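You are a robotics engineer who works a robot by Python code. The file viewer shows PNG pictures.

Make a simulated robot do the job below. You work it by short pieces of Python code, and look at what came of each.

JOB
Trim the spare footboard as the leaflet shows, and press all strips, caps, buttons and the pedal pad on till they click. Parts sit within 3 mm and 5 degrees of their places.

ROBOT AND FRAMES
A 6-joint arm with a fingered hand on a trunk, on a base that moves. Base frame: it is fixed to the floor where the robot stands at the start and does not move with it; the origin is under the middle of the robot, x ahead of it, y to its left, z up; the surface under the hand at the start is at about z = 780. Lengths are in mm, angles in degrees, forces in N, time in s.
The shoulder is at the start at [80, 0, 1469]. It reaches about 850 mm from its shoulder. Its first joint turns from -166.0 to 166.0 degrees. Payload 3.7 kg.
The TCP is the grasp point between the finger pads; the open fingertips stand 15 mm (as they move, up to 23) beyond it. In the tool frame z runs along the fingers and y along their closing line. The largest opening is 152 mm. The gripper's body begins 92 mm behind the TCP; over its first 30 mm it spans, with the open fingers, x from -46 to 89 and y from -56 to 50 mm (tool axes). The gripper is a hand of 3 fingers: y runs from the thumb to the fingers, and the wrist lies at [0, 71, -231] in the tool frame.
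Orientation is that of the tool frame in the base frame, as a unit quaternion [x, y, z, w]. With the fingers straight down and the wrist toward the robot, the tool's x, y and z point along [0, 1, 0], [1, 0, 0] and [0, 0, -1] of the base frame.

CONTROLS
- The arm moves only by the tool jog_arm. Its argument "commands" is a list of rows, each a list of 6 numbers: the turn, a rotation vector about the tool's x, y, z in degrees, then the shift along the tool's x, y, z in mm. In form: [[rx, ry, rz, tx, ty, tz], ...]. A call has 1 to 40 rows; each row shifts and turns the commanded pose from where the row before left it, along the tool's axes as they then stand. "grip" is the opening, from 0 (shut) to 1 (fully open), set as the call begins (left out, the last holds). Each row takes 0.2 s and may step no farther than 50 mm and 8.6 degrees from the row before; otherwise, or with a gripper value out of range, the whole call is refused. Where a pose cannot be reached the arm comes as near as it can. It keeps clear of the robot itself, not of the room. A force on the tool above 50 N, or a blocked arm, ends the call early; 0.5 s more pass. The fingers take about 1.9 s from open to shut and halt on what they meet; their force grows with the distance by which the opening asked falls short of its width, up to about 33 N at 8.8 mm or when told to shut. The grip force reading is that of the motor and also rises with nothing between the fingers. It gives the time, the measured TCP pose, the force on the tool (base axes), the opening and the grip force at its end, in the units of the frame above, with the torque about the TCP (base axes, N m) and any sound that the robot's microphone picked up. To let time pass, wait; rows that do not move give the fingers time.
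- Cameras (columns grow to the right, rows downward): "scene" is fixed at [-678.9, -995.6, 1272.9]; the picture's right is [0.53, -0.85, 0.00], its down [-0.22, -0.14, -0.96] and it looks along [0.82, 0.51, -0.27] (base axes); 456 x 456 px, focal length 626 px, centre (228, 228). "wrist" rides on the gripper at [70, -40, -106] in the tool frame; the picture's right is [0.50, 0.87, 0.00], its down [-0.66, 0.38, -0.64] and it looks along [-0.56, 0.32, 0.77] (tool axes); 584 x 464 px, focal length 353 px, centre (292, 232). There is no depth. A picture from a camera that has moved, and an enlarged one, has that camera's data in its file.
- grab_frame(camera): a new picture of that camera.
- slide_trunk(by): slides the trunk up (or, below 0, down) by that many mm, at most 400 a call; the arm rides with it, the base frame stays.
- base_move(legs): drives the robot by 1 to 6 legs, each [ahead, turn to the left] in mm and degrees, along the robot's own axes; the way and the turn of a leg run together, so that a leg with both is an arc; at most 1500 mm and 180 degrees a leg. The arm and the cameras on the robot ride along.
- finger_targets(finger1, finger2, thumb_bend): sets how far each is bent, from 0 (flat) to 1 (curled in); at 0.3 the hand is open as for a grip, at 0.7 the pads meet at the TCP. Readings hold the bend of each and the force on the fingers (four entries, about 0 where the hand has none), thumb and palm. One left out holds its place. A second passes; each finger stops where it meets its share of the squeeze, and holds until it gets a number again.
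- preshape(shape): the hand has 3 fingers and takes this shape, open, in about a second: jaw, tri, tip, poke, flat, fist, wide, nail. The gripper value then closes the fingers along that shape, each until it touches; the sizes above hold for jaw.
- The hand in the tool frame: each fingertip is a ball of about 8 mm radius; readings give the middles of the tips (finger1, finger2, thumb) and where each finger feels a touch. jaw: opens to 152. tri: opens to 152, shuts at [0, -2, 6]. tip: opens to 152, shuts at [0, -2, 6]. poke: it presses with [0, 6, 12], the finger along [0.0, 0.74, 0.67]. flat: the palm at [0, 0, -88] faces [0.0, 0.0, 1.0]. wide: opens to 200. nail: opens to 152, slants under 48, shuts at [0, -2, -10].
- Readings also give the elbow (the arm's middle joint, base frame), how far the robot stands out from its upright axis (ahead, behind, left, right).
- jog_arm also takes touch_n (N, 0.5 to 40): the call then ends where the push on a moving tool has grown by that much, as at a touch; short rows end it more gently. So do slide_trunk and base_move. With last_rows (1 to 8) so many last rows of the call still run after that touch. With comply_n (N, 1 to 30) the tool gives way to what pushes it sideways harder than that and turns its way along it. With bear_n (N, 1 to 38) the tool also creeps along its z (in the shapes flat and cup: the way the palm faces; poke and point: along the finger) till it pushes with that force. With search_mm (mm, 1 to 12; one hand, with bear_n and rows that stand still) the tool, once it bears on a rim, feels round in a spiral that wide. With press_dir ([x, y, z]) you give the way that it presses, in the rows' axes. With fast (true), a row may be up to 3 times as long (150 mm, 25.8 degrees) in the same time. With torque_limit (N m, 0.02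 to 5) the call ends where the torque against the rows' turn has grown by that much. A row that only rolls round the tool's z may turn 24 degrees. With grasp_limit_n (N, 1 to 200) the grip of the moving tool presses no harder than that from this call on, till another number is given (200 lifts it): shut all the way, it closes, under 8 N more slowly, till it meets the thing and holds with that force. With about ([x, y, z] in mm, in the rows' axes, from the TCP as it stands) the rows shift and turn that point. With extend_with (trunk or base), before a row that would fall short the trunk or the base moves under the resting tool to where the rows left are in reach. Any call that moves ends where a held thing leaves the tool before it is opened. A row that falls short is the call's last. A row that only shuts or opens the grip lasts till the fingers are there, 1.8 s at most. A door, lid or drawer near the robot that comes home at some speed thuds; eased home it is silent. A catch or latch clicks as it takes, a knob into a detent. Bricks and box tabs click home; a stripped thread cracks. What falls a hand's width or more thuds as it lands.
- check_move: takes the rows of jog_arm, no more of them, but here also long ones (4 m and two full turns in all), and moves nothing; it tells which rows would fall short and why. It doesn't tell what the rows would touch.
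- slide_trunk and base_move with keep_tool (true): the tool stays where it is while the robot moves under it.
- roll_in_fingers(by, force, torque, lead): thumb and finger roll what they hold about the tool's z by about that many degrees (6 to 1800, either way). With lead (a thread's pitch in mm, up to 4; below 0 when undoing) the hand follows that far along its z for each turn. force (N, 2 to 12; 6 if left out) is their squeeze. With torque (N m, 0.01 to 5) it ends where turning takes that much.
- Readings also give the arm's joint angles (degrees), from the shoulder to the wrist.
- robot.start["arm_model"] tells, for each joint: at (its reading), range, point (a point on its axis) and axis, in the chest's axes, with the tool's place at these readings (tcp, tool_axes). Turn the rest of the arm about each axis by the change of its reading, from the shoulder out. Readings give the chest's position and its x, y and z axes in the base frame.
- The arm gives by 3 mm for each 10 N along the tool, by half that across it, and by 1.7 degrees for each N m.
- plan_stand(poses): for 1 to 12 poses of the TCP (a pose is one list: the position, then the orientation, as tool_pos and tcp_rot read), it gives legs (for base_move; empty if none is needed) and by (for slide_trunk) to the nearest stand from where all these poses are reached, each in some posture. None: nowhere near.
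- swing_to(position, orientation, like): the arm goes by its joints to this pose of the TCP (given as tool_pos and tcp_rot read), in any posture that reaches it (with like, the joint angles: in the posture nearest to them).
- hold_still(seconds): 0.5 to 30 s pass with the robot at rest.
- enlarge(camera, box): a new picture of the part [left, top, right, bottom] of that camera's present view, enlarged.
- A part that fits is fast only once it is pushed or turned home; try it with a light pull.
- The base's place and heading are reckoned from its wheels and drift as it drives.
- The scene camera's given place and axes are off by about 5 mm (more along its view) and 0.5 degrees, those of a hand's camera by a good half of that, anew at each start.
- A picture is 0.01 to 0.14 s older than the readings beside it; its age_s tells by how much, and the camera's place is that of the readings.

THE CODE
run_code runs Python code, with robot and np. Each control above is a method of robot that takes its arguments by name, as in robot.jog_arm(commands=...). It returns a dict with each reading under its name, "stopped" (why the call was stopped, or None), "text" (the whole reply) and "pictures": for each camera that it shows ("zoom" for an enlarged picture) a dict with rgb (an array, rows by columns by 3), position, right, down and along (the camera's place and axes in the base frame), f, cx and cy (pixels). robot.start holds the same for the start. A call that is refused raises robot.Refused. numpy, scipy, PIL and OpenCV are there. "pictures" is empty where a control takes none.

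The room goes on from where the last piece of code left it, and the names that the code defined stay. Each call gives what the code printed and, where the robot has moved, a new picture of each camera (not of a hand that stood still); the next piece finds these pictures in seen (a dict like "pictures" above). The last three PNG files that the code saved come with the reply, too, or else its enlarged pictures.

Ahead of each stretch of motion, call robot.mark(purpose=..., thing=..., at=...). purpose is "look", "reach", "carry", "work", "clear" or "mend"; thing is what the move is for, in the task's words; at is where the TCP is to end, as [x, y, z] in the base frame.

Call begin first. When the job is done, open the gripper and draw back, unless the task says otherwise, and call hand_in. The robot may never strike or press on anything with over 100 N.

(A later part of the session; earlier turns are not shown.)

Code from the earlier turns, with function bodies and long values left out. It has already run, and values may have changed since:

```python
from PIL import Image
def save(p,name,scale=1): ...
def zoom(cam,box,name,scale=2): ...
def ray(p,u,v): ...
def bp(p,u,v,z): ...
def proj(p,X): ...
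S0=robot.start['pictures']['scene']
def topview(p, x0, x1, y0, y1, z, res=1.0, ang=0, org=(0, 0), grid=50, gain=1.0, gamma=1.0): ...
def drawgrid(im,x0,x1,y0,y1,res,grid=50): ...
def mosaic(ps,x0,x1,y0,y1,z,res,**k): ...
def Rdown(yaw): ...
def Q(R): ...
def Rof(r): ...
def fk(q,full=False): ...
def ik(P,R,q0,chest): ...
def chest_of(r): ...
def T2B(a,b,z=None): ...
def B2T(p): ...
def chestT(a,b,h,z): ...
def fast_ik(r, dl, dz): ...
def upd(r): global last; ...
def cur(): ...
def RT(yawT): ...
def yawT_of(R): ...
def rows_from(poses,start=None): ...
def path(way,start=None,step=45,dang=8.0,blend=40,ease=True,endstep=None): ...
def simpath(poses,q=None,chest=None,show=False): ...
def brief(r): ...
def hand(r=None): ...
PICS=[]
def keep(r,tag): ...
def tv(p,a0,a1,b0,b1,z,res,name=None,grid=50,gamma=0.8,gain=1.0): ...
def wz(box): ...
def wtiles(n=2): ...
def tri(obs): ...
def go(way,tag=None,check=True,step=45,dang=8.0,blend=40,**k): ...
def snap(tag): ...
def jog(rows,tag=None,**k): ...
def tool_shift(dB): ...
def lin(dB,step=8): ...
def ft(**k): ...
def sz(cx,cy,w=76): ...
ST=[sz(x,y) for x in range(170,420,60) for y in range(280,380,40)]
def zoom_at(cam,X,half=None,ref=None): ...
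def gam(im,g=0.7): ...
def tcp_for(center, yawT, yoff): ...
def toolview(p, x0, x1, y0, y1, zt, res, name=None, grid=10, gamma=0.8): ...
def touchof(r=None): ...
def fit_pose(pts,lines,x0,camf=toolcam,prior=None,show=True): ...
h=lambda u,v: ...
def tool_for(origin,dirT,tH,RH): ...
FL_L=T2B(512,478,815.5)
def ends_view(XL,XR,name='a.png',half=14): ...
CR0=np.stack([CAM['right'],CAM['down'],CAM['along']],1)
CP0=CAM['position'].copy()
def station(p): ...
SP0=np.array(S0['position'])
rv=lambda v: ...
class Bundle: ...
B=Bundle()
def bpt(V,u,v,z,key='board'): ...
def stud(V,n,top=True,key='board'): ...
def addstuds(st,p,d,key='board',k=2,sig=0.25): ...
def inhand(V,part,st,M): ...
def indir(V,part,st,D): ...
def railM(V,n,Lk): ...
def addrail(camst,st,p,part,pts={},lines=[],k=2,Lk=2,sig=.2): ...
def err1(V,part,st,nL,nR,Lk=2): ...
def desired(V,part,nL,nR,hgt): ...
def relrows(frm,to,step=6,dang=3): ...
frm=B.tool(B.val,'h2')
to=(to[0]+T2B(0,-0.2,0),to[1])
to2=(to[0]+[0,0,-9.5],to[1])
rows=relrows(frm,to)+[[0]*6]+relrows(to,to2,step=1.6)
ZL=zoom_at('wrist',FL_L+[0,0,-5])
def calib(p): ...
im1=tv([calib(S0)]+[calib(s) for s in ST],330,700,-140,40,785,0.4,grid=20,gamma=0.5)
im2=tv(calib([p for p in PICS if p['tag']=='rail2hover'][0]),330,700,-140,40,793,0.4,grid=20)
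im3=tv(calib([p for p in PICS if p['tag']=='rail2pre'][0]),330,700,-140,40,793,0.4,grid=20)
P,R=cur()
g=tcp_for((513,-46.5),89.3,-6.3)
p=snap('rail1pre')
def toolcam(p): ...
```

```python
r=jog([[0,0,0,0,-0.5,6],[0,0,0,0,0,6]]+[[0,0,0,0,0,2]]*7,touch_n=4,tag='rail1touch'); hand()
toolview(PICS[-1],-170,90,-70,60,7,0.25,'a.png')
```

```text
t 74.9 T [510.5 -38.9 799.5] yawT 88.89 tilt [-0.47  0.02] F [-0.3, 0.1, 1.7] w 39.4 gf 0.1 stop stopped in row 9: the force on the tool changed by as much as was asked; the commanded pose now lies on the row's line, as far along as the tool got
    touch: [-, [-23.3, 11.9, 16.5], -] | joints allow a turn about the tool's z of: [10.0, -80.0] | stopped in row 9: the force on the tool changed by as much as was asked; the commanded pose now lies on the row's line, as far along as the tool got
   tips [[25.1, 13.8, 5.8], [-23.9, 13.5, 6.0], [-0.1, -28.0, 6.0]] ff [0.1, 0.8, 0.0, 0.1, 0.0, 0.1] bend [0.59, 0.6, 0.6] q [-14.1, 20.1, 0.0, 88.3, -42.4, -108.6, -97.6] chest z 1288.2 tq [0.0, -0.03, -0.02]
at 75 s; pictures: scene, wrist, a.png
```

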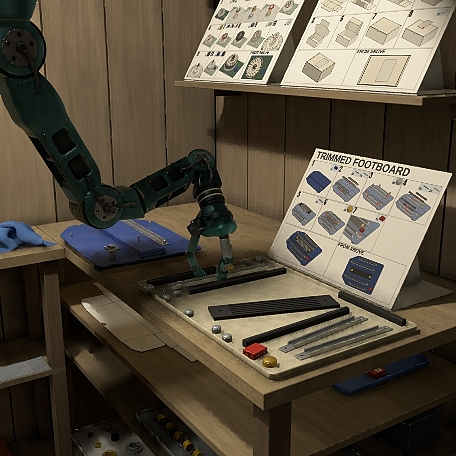

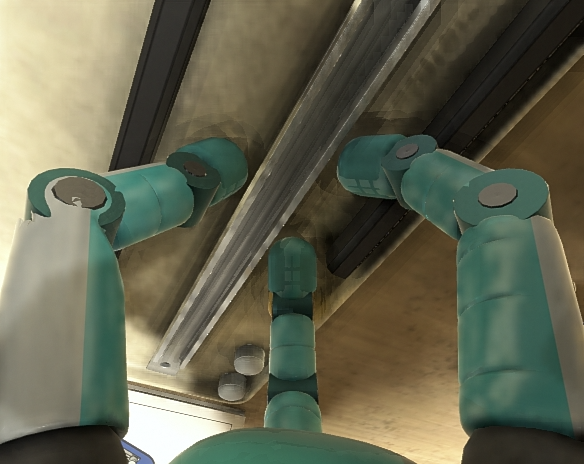

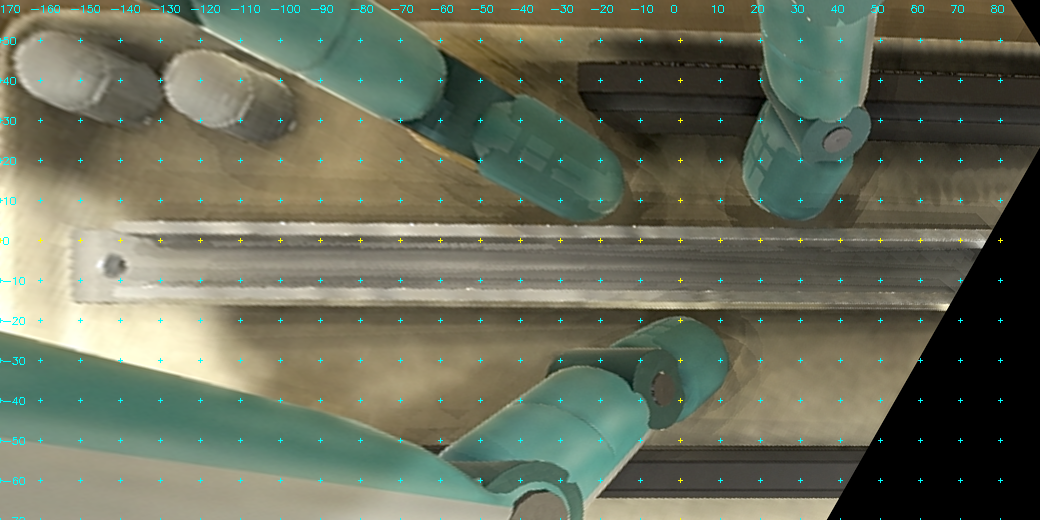

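```python
r=jog([[0,0,0,0,0,1.5]]+[[0]*6]*5,grip=0.1,grasp_limit_n=7); hand()
robot.mark(purpose='carry',thing='second long channel',at=T2B(370,330,825).tolist())
r=jog([[0,0,0,0,0,-6],[0,0,0,0,0,-10],[0,0,0,0,0,-14],[0]*6],tag='rail1lift'); hand()
ZE=zoom_at('wrist',cur()[0]+cur()[1]@np.array([-145,-8,12])); save(ZE,'a.png',2)
Zm=wz([270,0,470,159]); save(Zm,'b.png',2)
SA=zoom_at('scene',T2B(380,-55,815),half=14); SB=zoom_at('scene',T2B(660,-58,815),half=14)
Image.fromarray(np.hstack([gam(SA['rgb']),gam(SB['rgb'])])).resize((1368,684),Image.LANCZOS).save('c.png')
```

```text
t 76.2 T [510.  -41.2 799.7] yawT 88.90 tilt [-0.56 -0.12] F [0.1, 0.9, 3.3] w 27.6 gf 6.6 stop None
    mean force: [0.1, 0.01, 3.15] | touch: [[13.8, 3.2, 6.7], [-15.2, 2.4, 5.9], [-0.4, -18.7, 7.8]] | joints allow a turn about the tool's z of: [10.0, -80.0]
   tips [[13.9, 8.3, 3.8], [-14.7, 9.1, 4.6], [-0.2, -22.2, 5.4]] ff [4.0, 4.0, 0.0, 0.1, 9.1, 0.0] bend [0.67, 0.66, 0.62] q [-14.0, 20.0, 0.0, 88.2, -42.5, -108.4, -97.6] chest z 1288.3 tq [-0.06, 0.01, 0.02]
t 77.7 T [511.7 -40.7 829.2] yawT 88.89 tilt [-0.47  0.02] F [-0.1, -0.5, 0.3] w 19.7 gf 6.8 stop stopped in row 4: the held thing left the tool; the commanded pose is now the measured one
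    joints allow a turn about the tool's z of: [0.0, -70.0] | stopped in row 4: the held thing left the tool; the commanded pose is now the measured one
   tips [[11.5, 6.9, 4.5], [-12.5, 7.3, 3.8], [-0.4, -15.5, 5.2]] ff [0.1, 0.0, 0.0, 0.0, 0.0, 0.0] bend [0.68, 0.68, 0.65] q [-14.0, 21.3, 0.0, 93.1, -43.9, -112.8, -102.0] chest z 1288.3 tq [0.01, 0.0, 0.01]
at 78 s; pictures: scene, wrist, a.png, b.png, c.png
```

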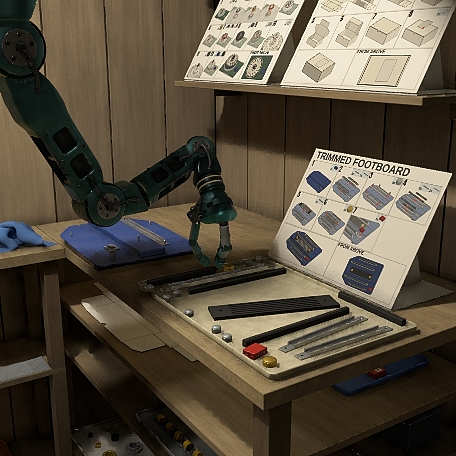

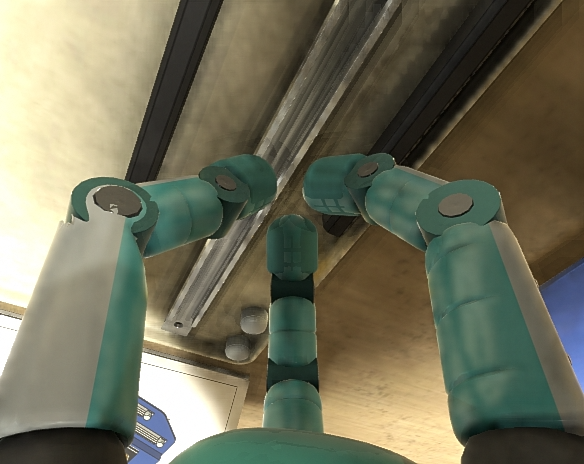

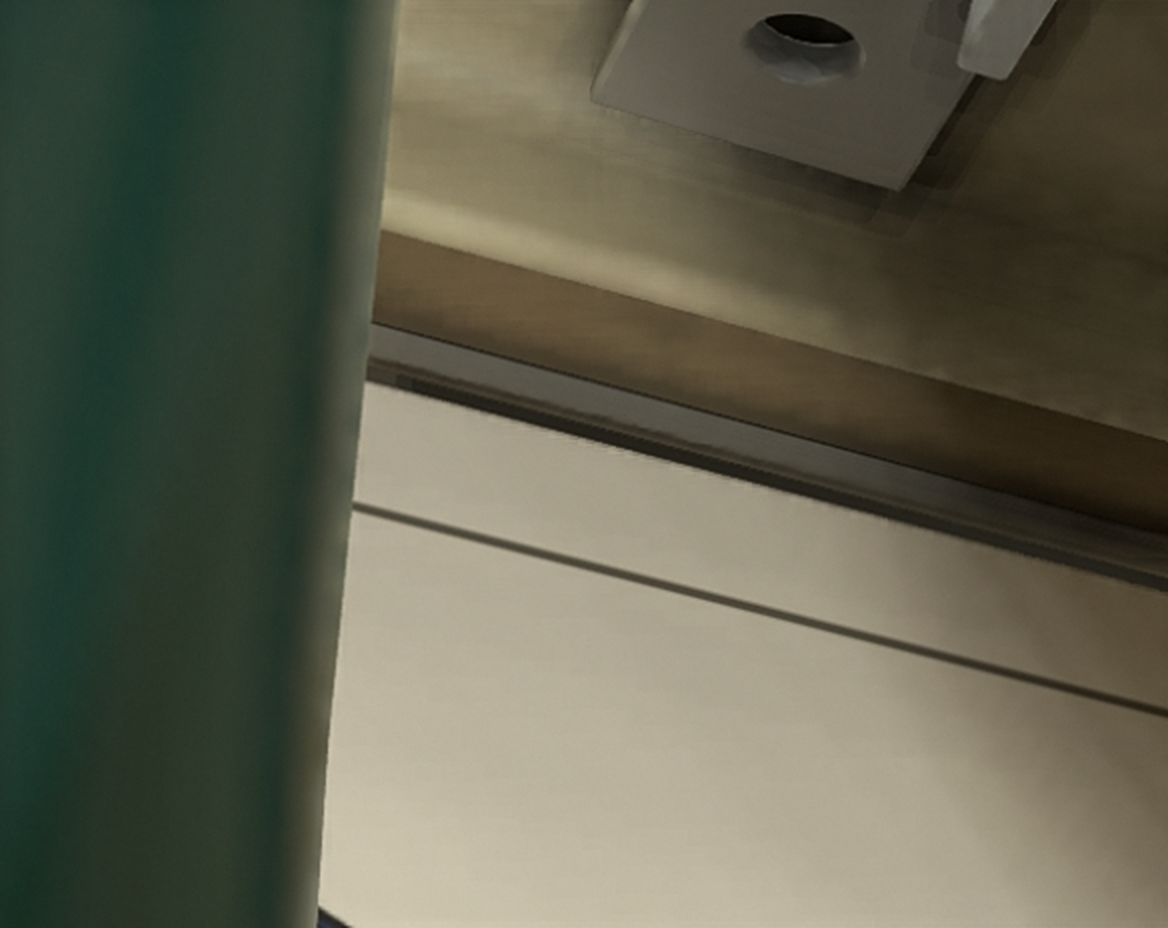

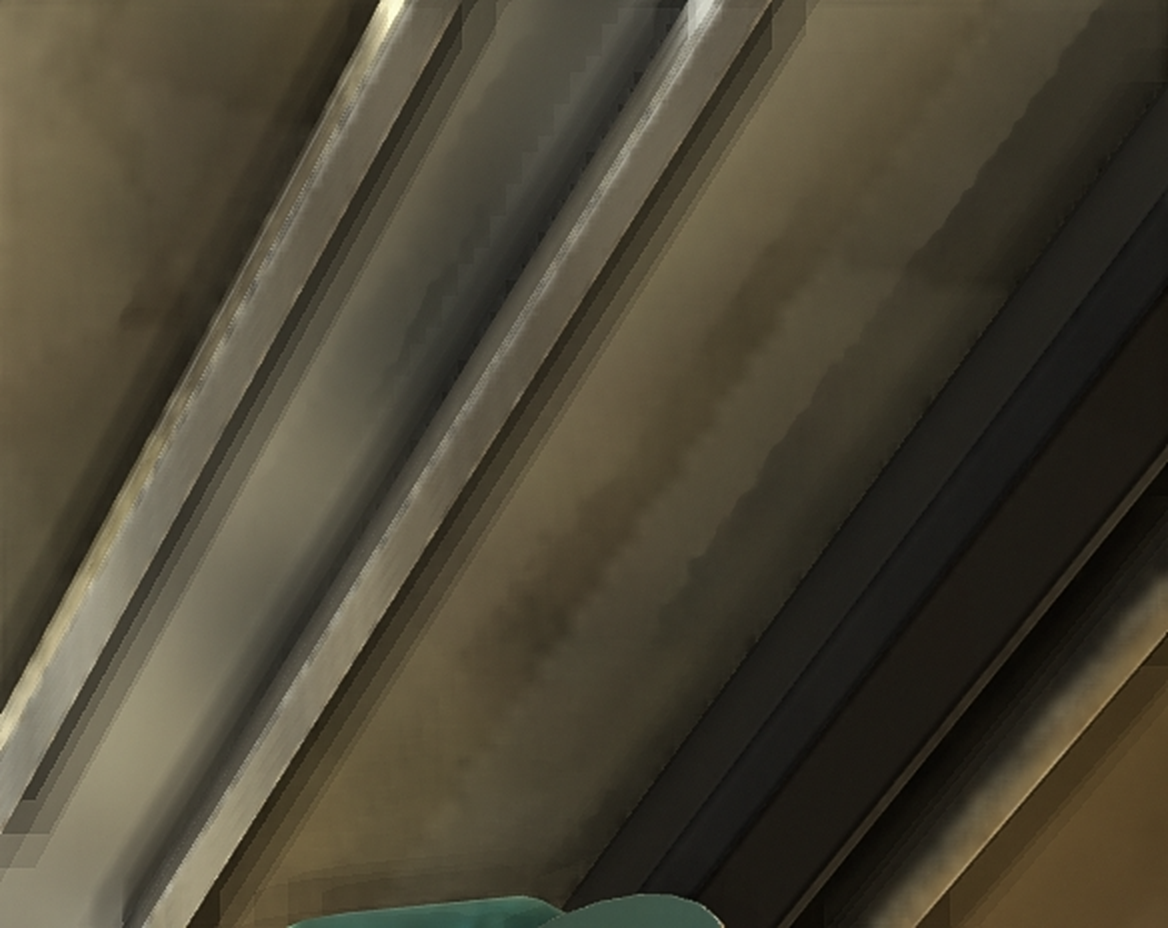

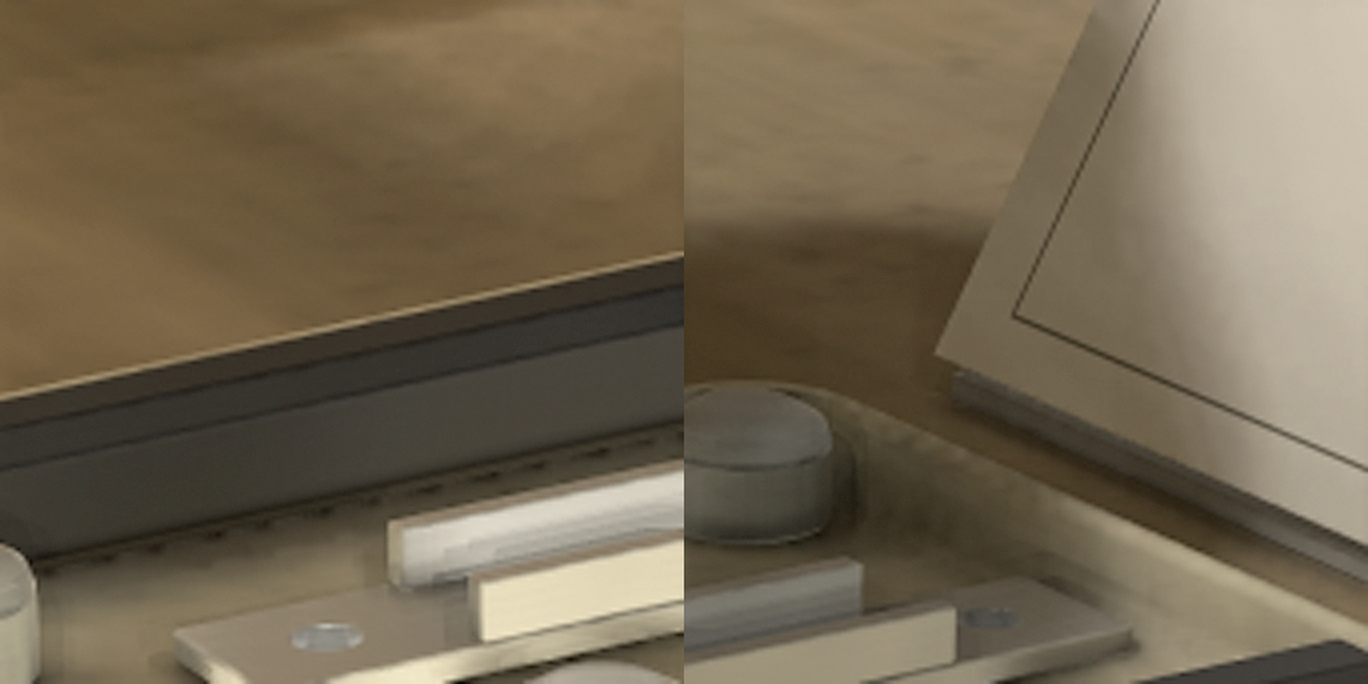

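```python
p=PICS[-1]; c=calib(p)
print(B2T(station(p)[0]))
hole=B2T(bp(calib(ZE),805/2,48/2,786.9)); print('far hole',hole)
for uv in [(380,0),(0,715)]: print('R outer',B2T(bp(calib(Zm),uv[0]/2,uv[1]/2,793.1)))
for uv in [(770,5),(190,925)]: print('L outer',B2T(bp(calib(Zm),uv[0]/2,uv[1]/2,793.1)))
print('scene near',B2T(bp(calib(SA),327/1.5,637/1.5,786.9)),'far',B2T(bp(calib(SB),(992-684)/1.5,618/1.5,786.9)))
```

```text
[510.07 -40.04 829.08]
far hole [658.09 -47.11 786.9 ]
R outer [446.84 -56.84 793.1 ]
R outer [496.02 -57.09 793.1 ]
L outer [436.05 -36.64 793.1 ]
L outer [503.93 -36.87 793.1 ]
scene near [380.8  -46.05 786.9 ] far [658.07 -47.37 786.9 ]
at 78 s; pictures: none, as the robot has not moved
```

```python
robot.mark(purpose='mend',thing='second long channel',at=T2B(519,-42,800).tolist())
frm=station(PICS[-1]); to=(T2B(519,-41.7,812),RT(89.75))
r=jog([[0]*6]+relrows(frm,to,step=7)+[[0,0,0,0,0,2]]*8,grip=0.27,touch_n=5,tag='rail1touch2'); hand()
toolview(PICS[-1],-170,90,-70,60,7,0.25,'a.png')
```

```text
t 81.6 T [519.2 -41.5 800.6] yawT 89.34 tilt [0.09 0.14] F [0.8, -0.6, 0.5] w 41.0 gf 0.1 stop stopped in row 12: the force on the tool changed by as much as was asked; the commanded pose now lies on the row's line, as far along as the tool got
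    touch: [[24.5, 13.1, 16.7], -, -] | joints allow a turn about the tool's z of: [10.0, -70.0] | stopped in row 12: the force on the tool changed by as much as was asked; the commanded pose now lies on the row's line, as far along as the tool got
   tips [[24.6, 13.9, 5.7], [-25.5, 14.5, 6.5], [0.0, -29.6, 5.9]] ff [0.9, 0.1, 0.1, 0.1, 0.0, 0.0] bend [0.59, 0.59, 0.59] q [-13.7, 21.0, 0.0, 87.0, -42.0, -107.2, -97.5] chest z 1288.2 tq [0.04, -0.01, 0.0]
at 82 s; pictures: scene, wrist, a.png
```

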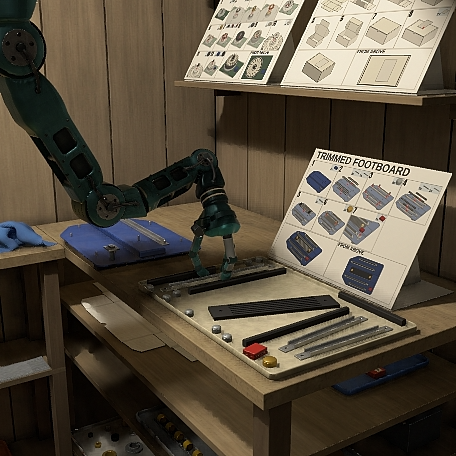

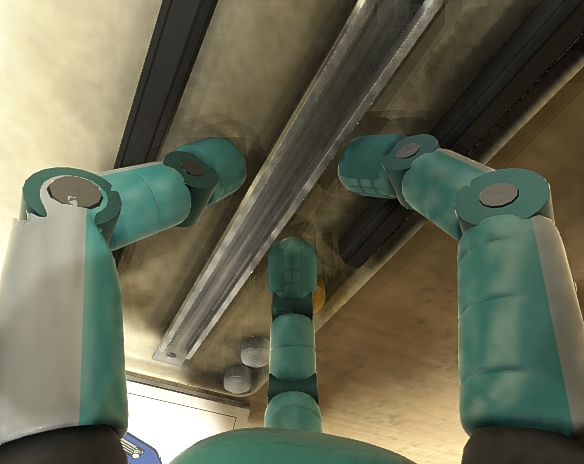

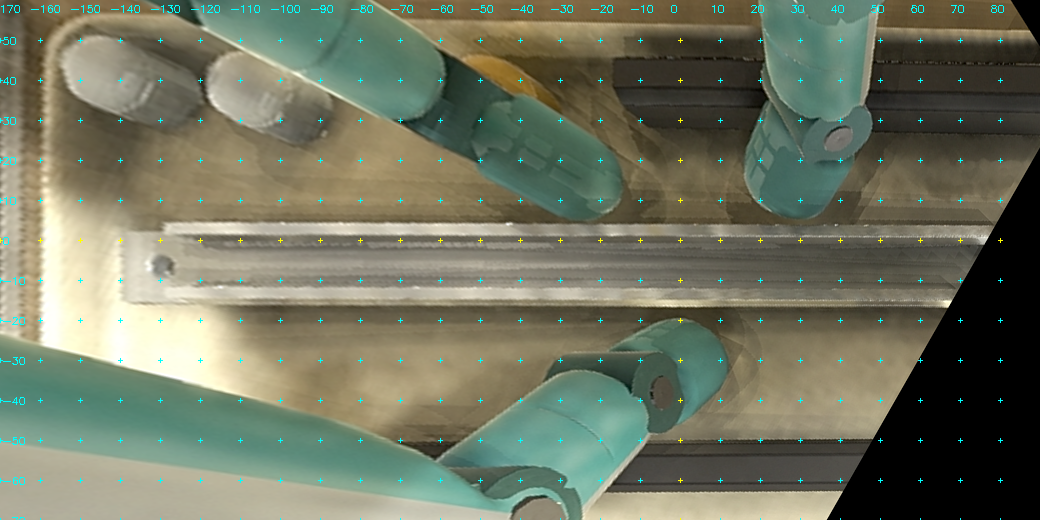

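```python
r=jog([[0,0,0,0,-1.2,0],[0,0,0,0,0,2.5]]); hand()
r=jog([[0]*6]*3,grip=0.12,grasp_limit_n=5); hand()
Zs=zoom_at('scene',T2B(515,-55,795),half=18); save(Zs,'b.png',2)
```

```text
t 82.3 T [518.4 -42.  800.1] yawT 89.34 tilt [0.09 0.14] F [0.2, -0.6, 7.2] w 41.2 gf 0.1 stop None
    touch: [[23.4, 13.3, 16.0], [-23.2, 12.5, 16.4], -] | joints allow a turn about the tool's z of: [10.0, -70.0]
   tips [[24.6, 13.9, 5.7], [-25.5, 14.5, 6.5], [0.0, -29.6, 5.9]] ff [4.7, 2.5, 0.0, 0.0, 0.1, 0.1] bend [0.59, 0.59, 0.59] q [-13.5, 21.0, 0.0, 86.7, -41.9, -107.0, -97.5] chest z 1290.1 tq [0.08, -0.01, -0.01]
t 83.3 T [518.8 -44.  799.6] yawT 89.48 tilt [ 0.14 -0.09] F [0.2, -0.2, 4.8] w 30.2 gf 5.1 stop None
    mean force: [0.17, 0.49, 5.4] | touch: [[16.0, 2.9, 6.4], [-16.3, 3.1, 5.6], [1.1, -20.1, 9.6]] | joints allow a turn about the tool's z of: [10.0, -70.0]
   tips [[16.7, 9.9, 3.8], [-15.9, 10.1, 5.2], [-0.6, -22.1, 4.9]] ff [2.1, 2.6, 0.0, 0.0, 9.1, 0.0] bend [0.65, 0.65, 0.62] q [-13.6, 21.0, 0.0, 86.6, -42.1, -106.8, -97.3] chest z 1290.0 tq [-0.09, 0.07, 0.0]
at 83 s; pictures: scene, wrist, b.png
```

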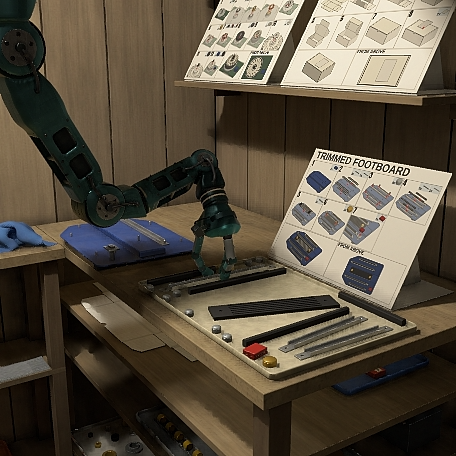

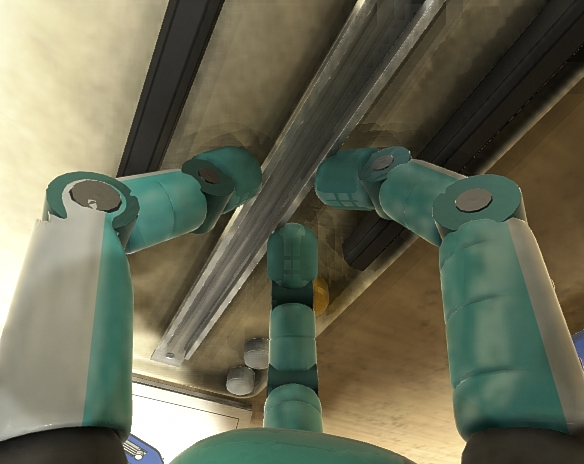

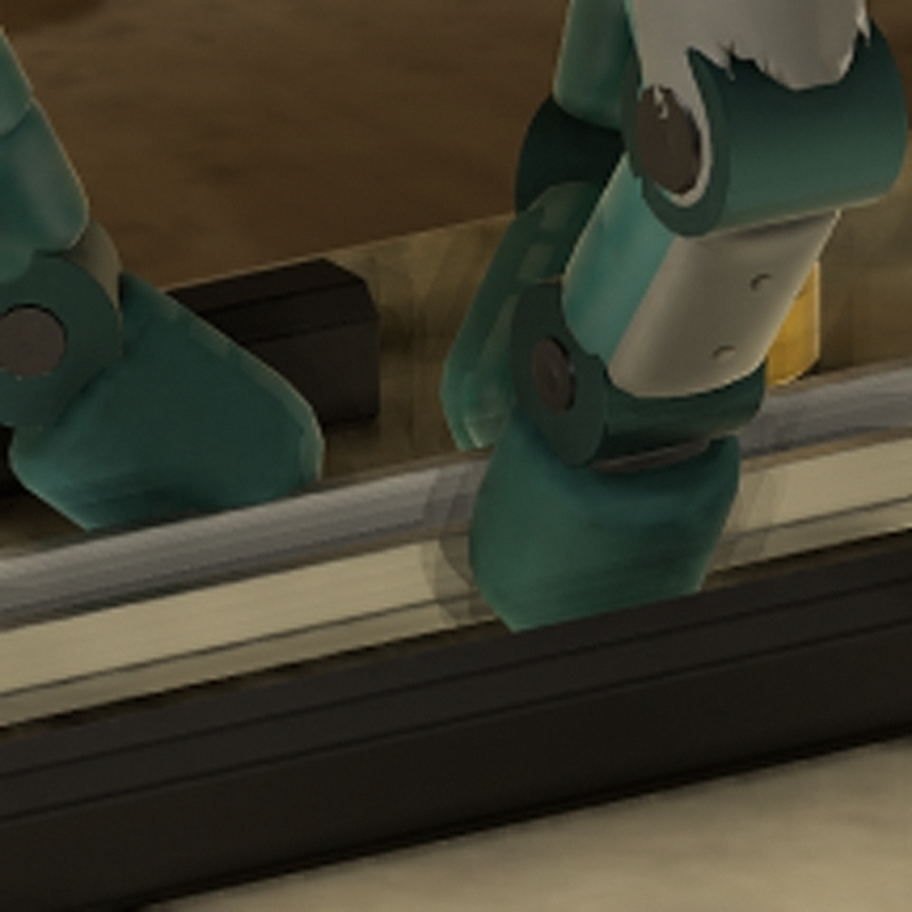

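```python
r=jog([[3,0,0,0,0,0],[0]*6,[0]*6],about=[0,-22,15]); hand()
r=jog([[0,0,0,0,0,-2.5],[0,0,0,0,0,-3],[0,0,0,0,0,-4],[0]*6],tag='rail1lift2'); hand()
Zs=zoom_at('scene',T2B(515,-55,800),half=18); save(Zs,'b.png',2)
```

```text
t 84.1 T [519.6 -43.4 798.1] yawT 89.58 tilt [ 0.3 -3.1] F [-0.4, 0.2, 4.2] w 29.9 gf 4.6 stop None
    mean force: [0.11, 0.05, 4.11] | touch: [[14.2, 6.0, 7.7], [-14.2, 6.3, 7.5], [-0.3, -16.8, 5.4]] | joints allow a turn about the tool's z of: [10.0, -80.0]
   tips [[16.4, 9.1, 3.3], [-16.2, 9.5, 3.9], [-0.4, -23.1, 5.9]] ff [3.2, 3.8, 0.0, 0.1, 4.4, 0.0] bend [0.66, 0.66, 0.62] q [-15.3, 21.0, 0.0, 85.7, -45.0, -106.6, -96.4] chest z 1290.0 tq [0.0, -0.01, -0.01]
t 84.9 T [519.6 -41.9 805.2] yawT 89.80 tilt [ 0.4  -2.96] F [-0.4, -1.1, -0.8] w 29.5 gf 5.0 stop None
    touch: [[15.8, 1.9, 5.0], [-16.1, 2.5, 5.9], [-0.5, -17.1, 6.8]] | joints allow a turn about the tool's z of: [10.0, -80.0]
   tips [[16.4, 9.1, 3.3], [-16.2, 9.5, 3.9], [-0.4, -23.1, 5.9]] ff [1.7, 2.0, 0.1, 0.1, 3.4, 0.0] bend [0.66, 0.66, 0.62] q [-15.3, 21.1, 0.0, 87.0, -45.3, -107.6, -97.5] chest z 1288.8 tq [-0.01, 0.02, -0.01]
at 85 s; pictures: scene, wrist, b.png
```

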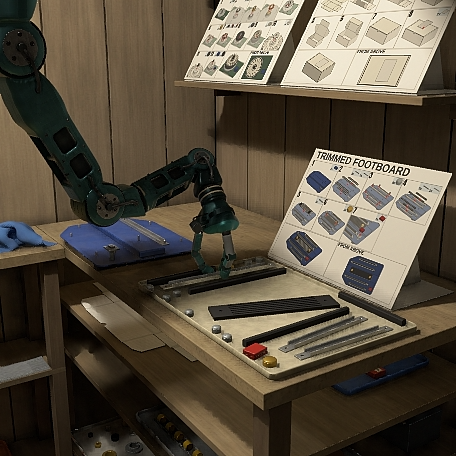

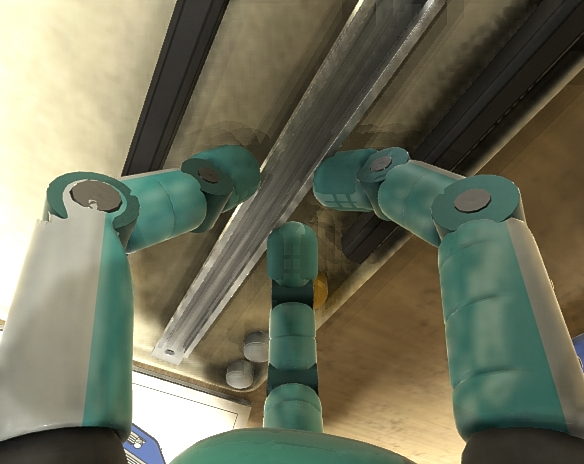

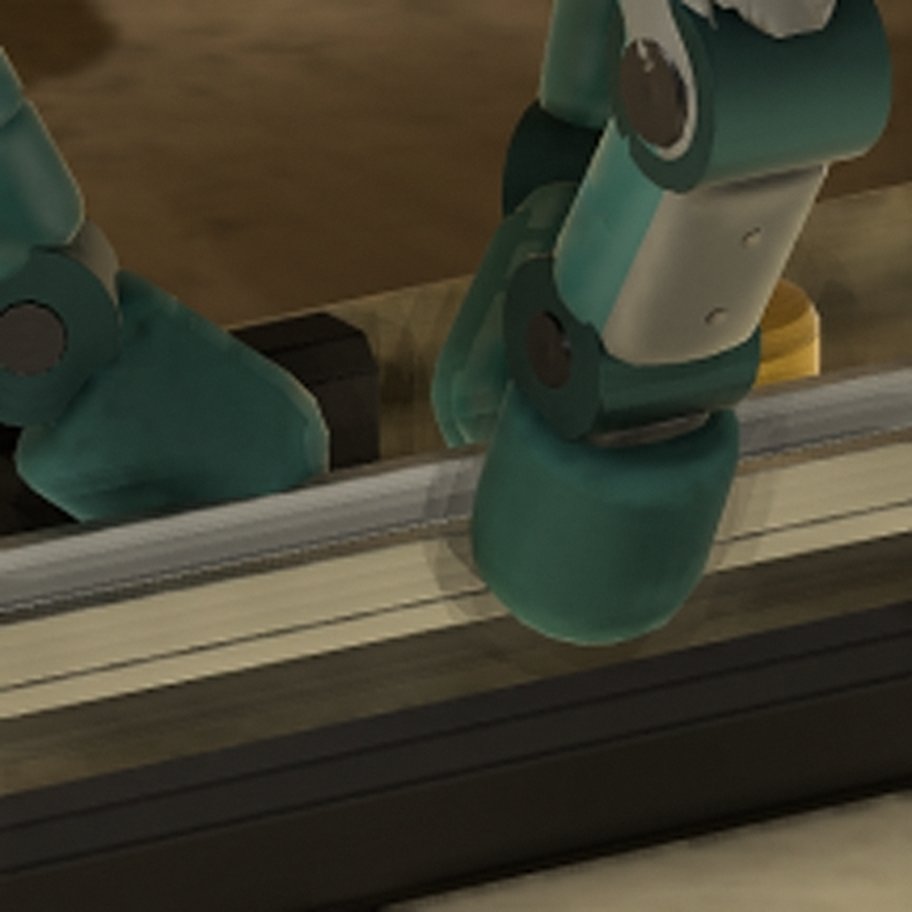

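```python
robot.mark(purpose='carry',thing='second long channel',at=T2B(365,340,825).tolist())
r=jog(lin([0,0,24],8)+[[0]*6],tag='rail1lift3'); hand()
ZE=zoom_at('wrist',cur()[0]+cur()[1]@np.array([-139,-7,12])); save(ZE,'a.png',2)
Zm=wz([270,0,470,159]); save(Zm,'b.png',2)
SA=zoom_at('scene',T2B(380,-57,815),half=14); SB=zoom_at('scene',T2B(655,-62,815),half=14)
Image.fromarray(np.hstack([gam(SA['rgb']),gam(SB['rgb'])])).resize((1368,684),Image.LANCZOS).save('c.png')
```

```text
t 85.9 T [518.4 -42.1 829.6] yawT 89.80 tilt [ 0.4  -2.96] F [0.3, -0.2, -1.0] w 29.5 gf 5.0 stop None
    touch: [[16.0, 2.0, 5.2], [-15.8, 1.8, 6.1], [-0.4, -16.9, 7.5]] | joints allow a turn about the tool's z of: [0.0, -70.0]
   tips [[16.4, 9.1, 3.3], [-16.2, 9.5, 3.9], [-0.4, -23.1, 5.9]] ff [1.7, 1.9, 0.0, 0.0, 3.5, 0.1] bend [0.66, 0.66, 0.62] q [-15.3, 22.1, 0.0, 90.9, -46.5, -111.0, -101.2] chest z 1288.8 tq [-0.04, -0.01, 0.0]
at 86 s; pictures: scene, wrist, a.png, b.png, c.png
```

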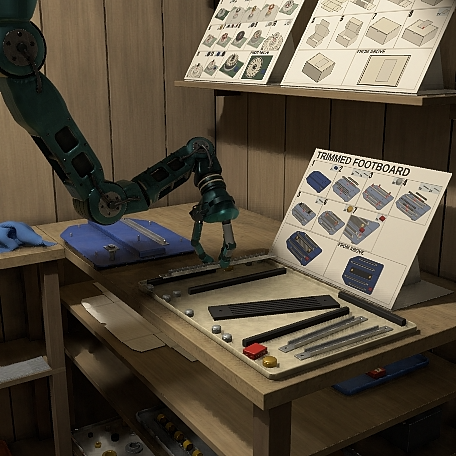

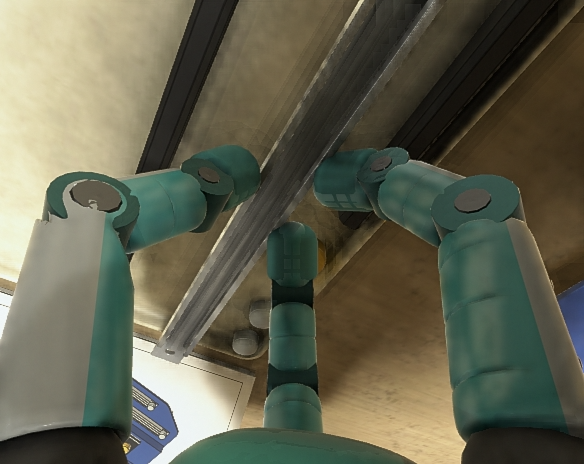

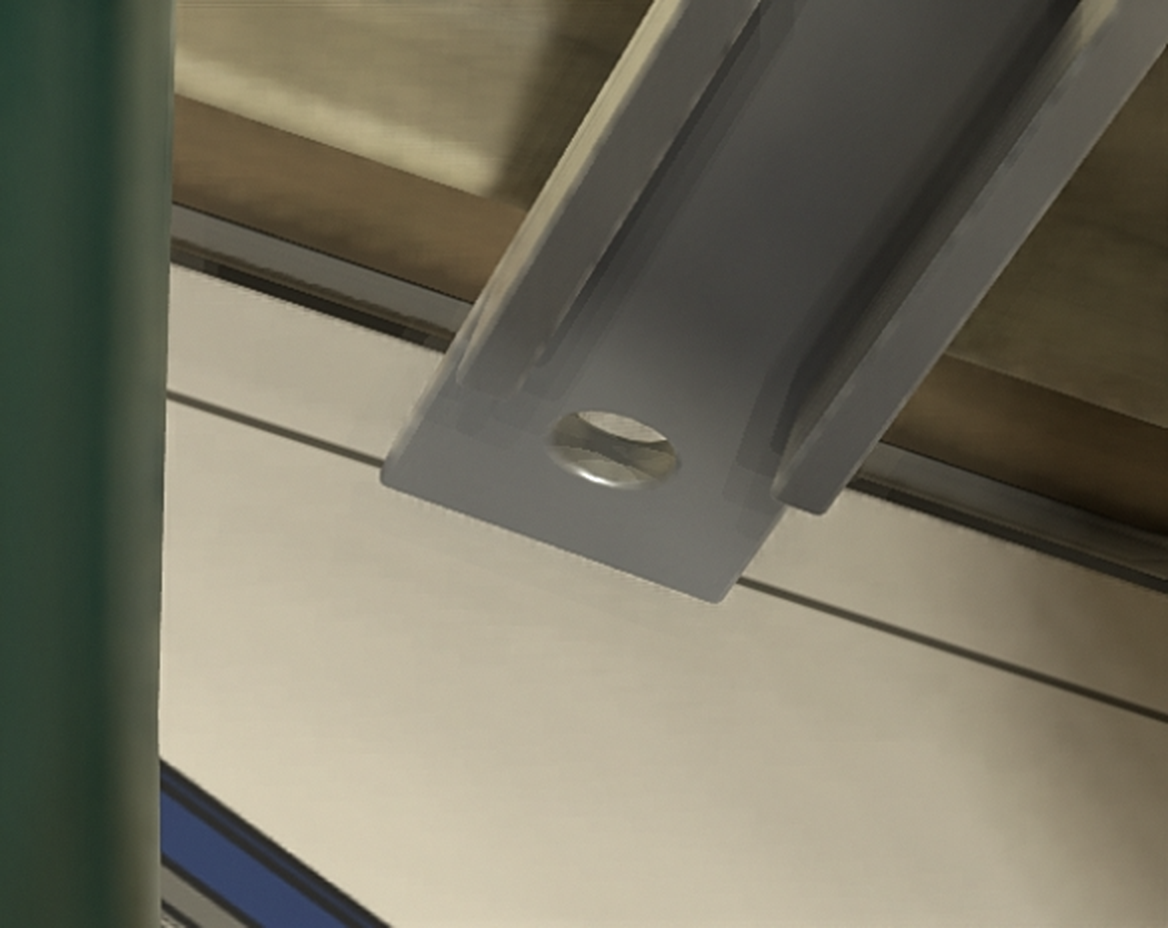

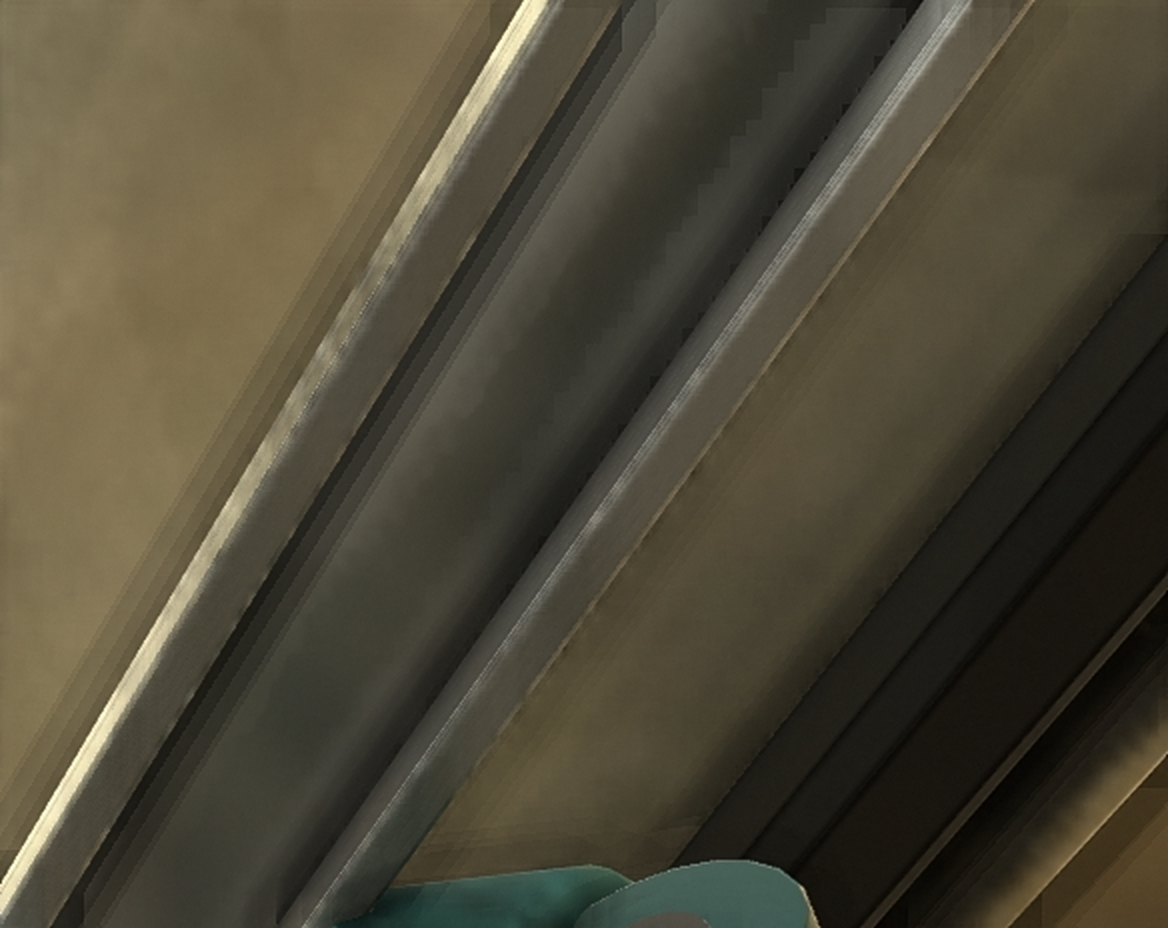

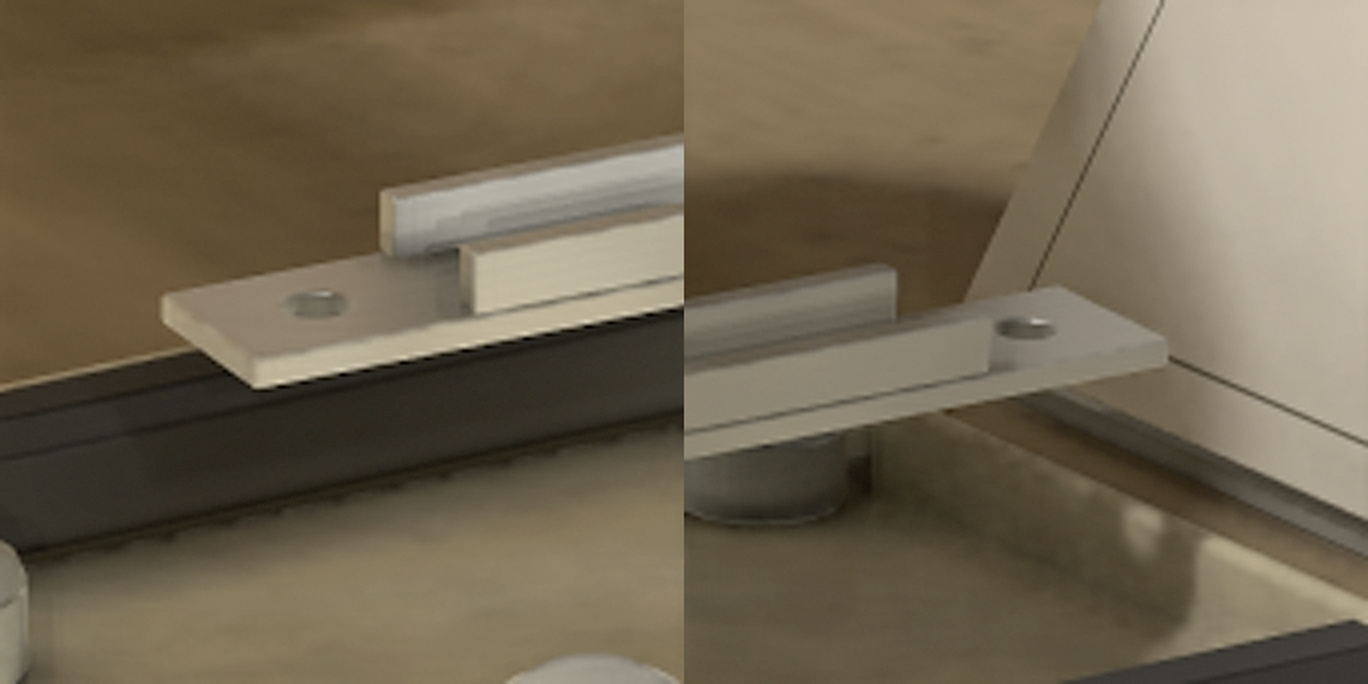

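```python
B.addst('lift2',ZE); B.par('rail2',[-139,-7,12,-3,0,0],[10,5,5,10,3,3])
addrail('lift2','lift2',ZE,'rail2',{'c-':(381,483),'c+':(720,605),'h':(614,450),'w+':(824,517),'w-':(458,385)},[('w+',(1168,42)),('b-',(650,0))])
addrail('lift2','lift2',Zm,'rail2',{},[('w+',(1035,0)),('w+',(388,886)),('w-',(552,0)),('w-',(3,915)),('b-',(520,0)),('b-',(0,880))])
addrail('scene','lift2',SA,'rail2',{'H':(317,303),'C+':(162,297),'C-':(255,362),'B-':(256,390),'W+':(380,190),'W-':(474,252)},k=1.5)
addrail('scene','lift2',SB,'rail2',{'h':(1025-684,327),'c-':(1167-684,341),'c+':(1058-684,286)},k=1.5)
B.solve(); print(B.val['rail2'],B.val['wrist'],B.val['rdim'])
Pg,Rg=desired(B.val,'rail2','NL_L','NL_R',2.7+6); print(B2T(Pg),yawT_of(Rg))
way=[(T2B(525,-20,862),RT(105)),(T2B(470,190,875),RT(152)),(Pg+[0,0,38],Rg),(Pg,Rg)]
poses=path(way,start=B.tool(B.val,'lift2'),step=28,dang=5,blend=30); print(len(poses),simpath(poses,show=True))
```

```text
rms 0.65
[-139.61   -6.31   14.64   -4.51    0.92    0.15] [-0.27  0.46  0.21 -0.13  0.41  0.12] [ 9.3  10.7  11.26  6.05  2.67]
[364.85 342.21 835.15] 178.6586270255365
[520. -38. 835.] 92 [ -16.   22.    0.   93.  -46. -111. -104.] 0.0 [246. -99. 984.]
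[522. -31. 845.] 97 [ -16.   22.    0.   96.  -45. -110. -109.] 0.0 [247. -98. 985.]
[524. -24. 855.] 102 [ -16.   22.    0.   98.  -44. -110. -113.] 0.0 [248. -97. 985.]
[523. -11. 862.] 107 [ -18.   22.    0.  100.  -43. -109. -117.] 0.0 [248. -93. 985.]
[517.  10. 864.] 112 [ -21.   21.    0.  102.  -42. -109. -119.] 0.0 [245. -83. 982.]
[511.  32. 865.] 117 [ -24.   20.    0.  104.  -42. -109. -121.] 0.0 [242. -74. 980.]
[505.  55. 867.] 122 [ -27.   19.    0.  105.  -41. -108. -122.] 0.0 [240. -65. 978.]
[500.  77. 868.] 127 [ -30.   19.    0.  106.  -41. -108. -124.] 0.0 [238. -57. 977.]
[494.  99. 869.] 132 [ -34.   19.    0.  107.  -40. -107. -125.] 0.0 [236. -49. 976.]
[488. 121. 871.] 136 [ -37.   19.    0.  107.  -40. -107. -127.] 0.0 [236. -41. 976.]
[482. 143. 872.] 141 [ -40.   19.    0.  107.  -39. -106. -128.] 0.0 [236. -34. 977.]
[477. 165. 873.] 146 [ -43.   19.    0.  107.  -38. -105. -129.] 0.0 [236. -26. 977.]
[470. 187. 875.] 151 [ -46.   19.    0.  107.  -37. -104. -131.] 0.0 [237. -18. 978.]
[456. 211. 875.] 156 [ -50.   19.    0.  108.  -38. -104. -131.] 0.0 [232.  -9. 977.]
[440. 233. 874.] 160 [ -54.   19.    0.  108.  -38. -103. -131.] 0.0 [226.  -0. 976.]
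[424. 256. 874.] 164 [ -58.   18.    0.  108.  -38. -102. -130.] 0.0 [221.   9. 976.]
[409. 279. 874.] 168 [ -62.   18.    0.  107.  -39. -102. -130.] 0.0 [218.  18. 976.]
[393. 302. 874.] 172 [ -66.   19.    0.  107.  -39. -101. -130.] 0.0 [214.  27. 977.]
[377. 324. 873.] 176 [ -70.   20.    0.  105.  -40.  -99. -130.] 0.0 [212.  37. 979.]
[365. 342. 861.] 179 [ -73.   19.    0.  102.  -40.  -97. -128.] 0.0 [207.  42. 978.]
[365. 342. 843.] 179 [ -73.   18.    0.  100.  -39.  -94. -126.] 0.0 [202.  38. 975.]
[365. 342. 835.] 179 [ -73.   18.    0.   99.  -39.  -93. -125.] 0.0 [200.  37. 974.]
22 {'err': np.float64(0.0), 'elbow_z': 974, 'j6': -111, 'j7': 131, 'q': array([ -72.62,   17.75,    0.  ,   98.71,  -39.35,  -92.66, -124.75])}
at 86 s; pictures: none, as the robot has not moved
```

```python
r=jog(rows_from(poses,B.tool(B.val,'lift2'))+[[0]*6],tag='NLh1'); hand()
def scene_pt(X):
    # a point in the reckoned frame -> the scene picture's own frame (for aiming enlargements)
    c=B.cam(B.val,'scene',S0); uv=proj(c,X); o,d=ray(S0,*uv); return o+d*1500
def look_rail(nL,nR,box=None,half=14):
    XL,XR=stud(B.val,nL),stud(B.val,nR)
    SL,SR=ends_view(scene_pt(XL),scene_pt(XR),half=half)
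    ZL=zoom_at('wrist',XL+[0,0,2]); save(ZL,'b.png',2)
    return SL,SR,ZL
SL,SR,ZL=look_rail('NL_L','NL_R')
```

```text
t 89.4 T [462.5 203.5 873.1] yawT 154.43 tilt [ 0.32 -0.  ] F [0.5, -0.1, -0.2] w 22.9 gf 4.5 stop stopped in row 16: the held thing left the tool; the commanded pose is now the measured one
    joints allow a turn about the tool's z of: [20.0, -40.0] | stopped in row 16: the held thing left the tool; the commanded pose is now the measured one
   tips [[13.4, 7.4, 2.9], [-12.2, 6.2, 4.2], [-0.2, -17.7, 4.9]] ff [0.0, 0.0, 0.1, 0.1, 0.1, 0.0] bend [0.67, 0.68, 0.64] q [-48.6, 19.4, 0.0, 106.7, -37.3, -103.4, -130.8] chest z 1290.2 tq [-0.03, 0.01, 0.02]
at 89 s; pictures: scene, wrist, a.png, b.png
```

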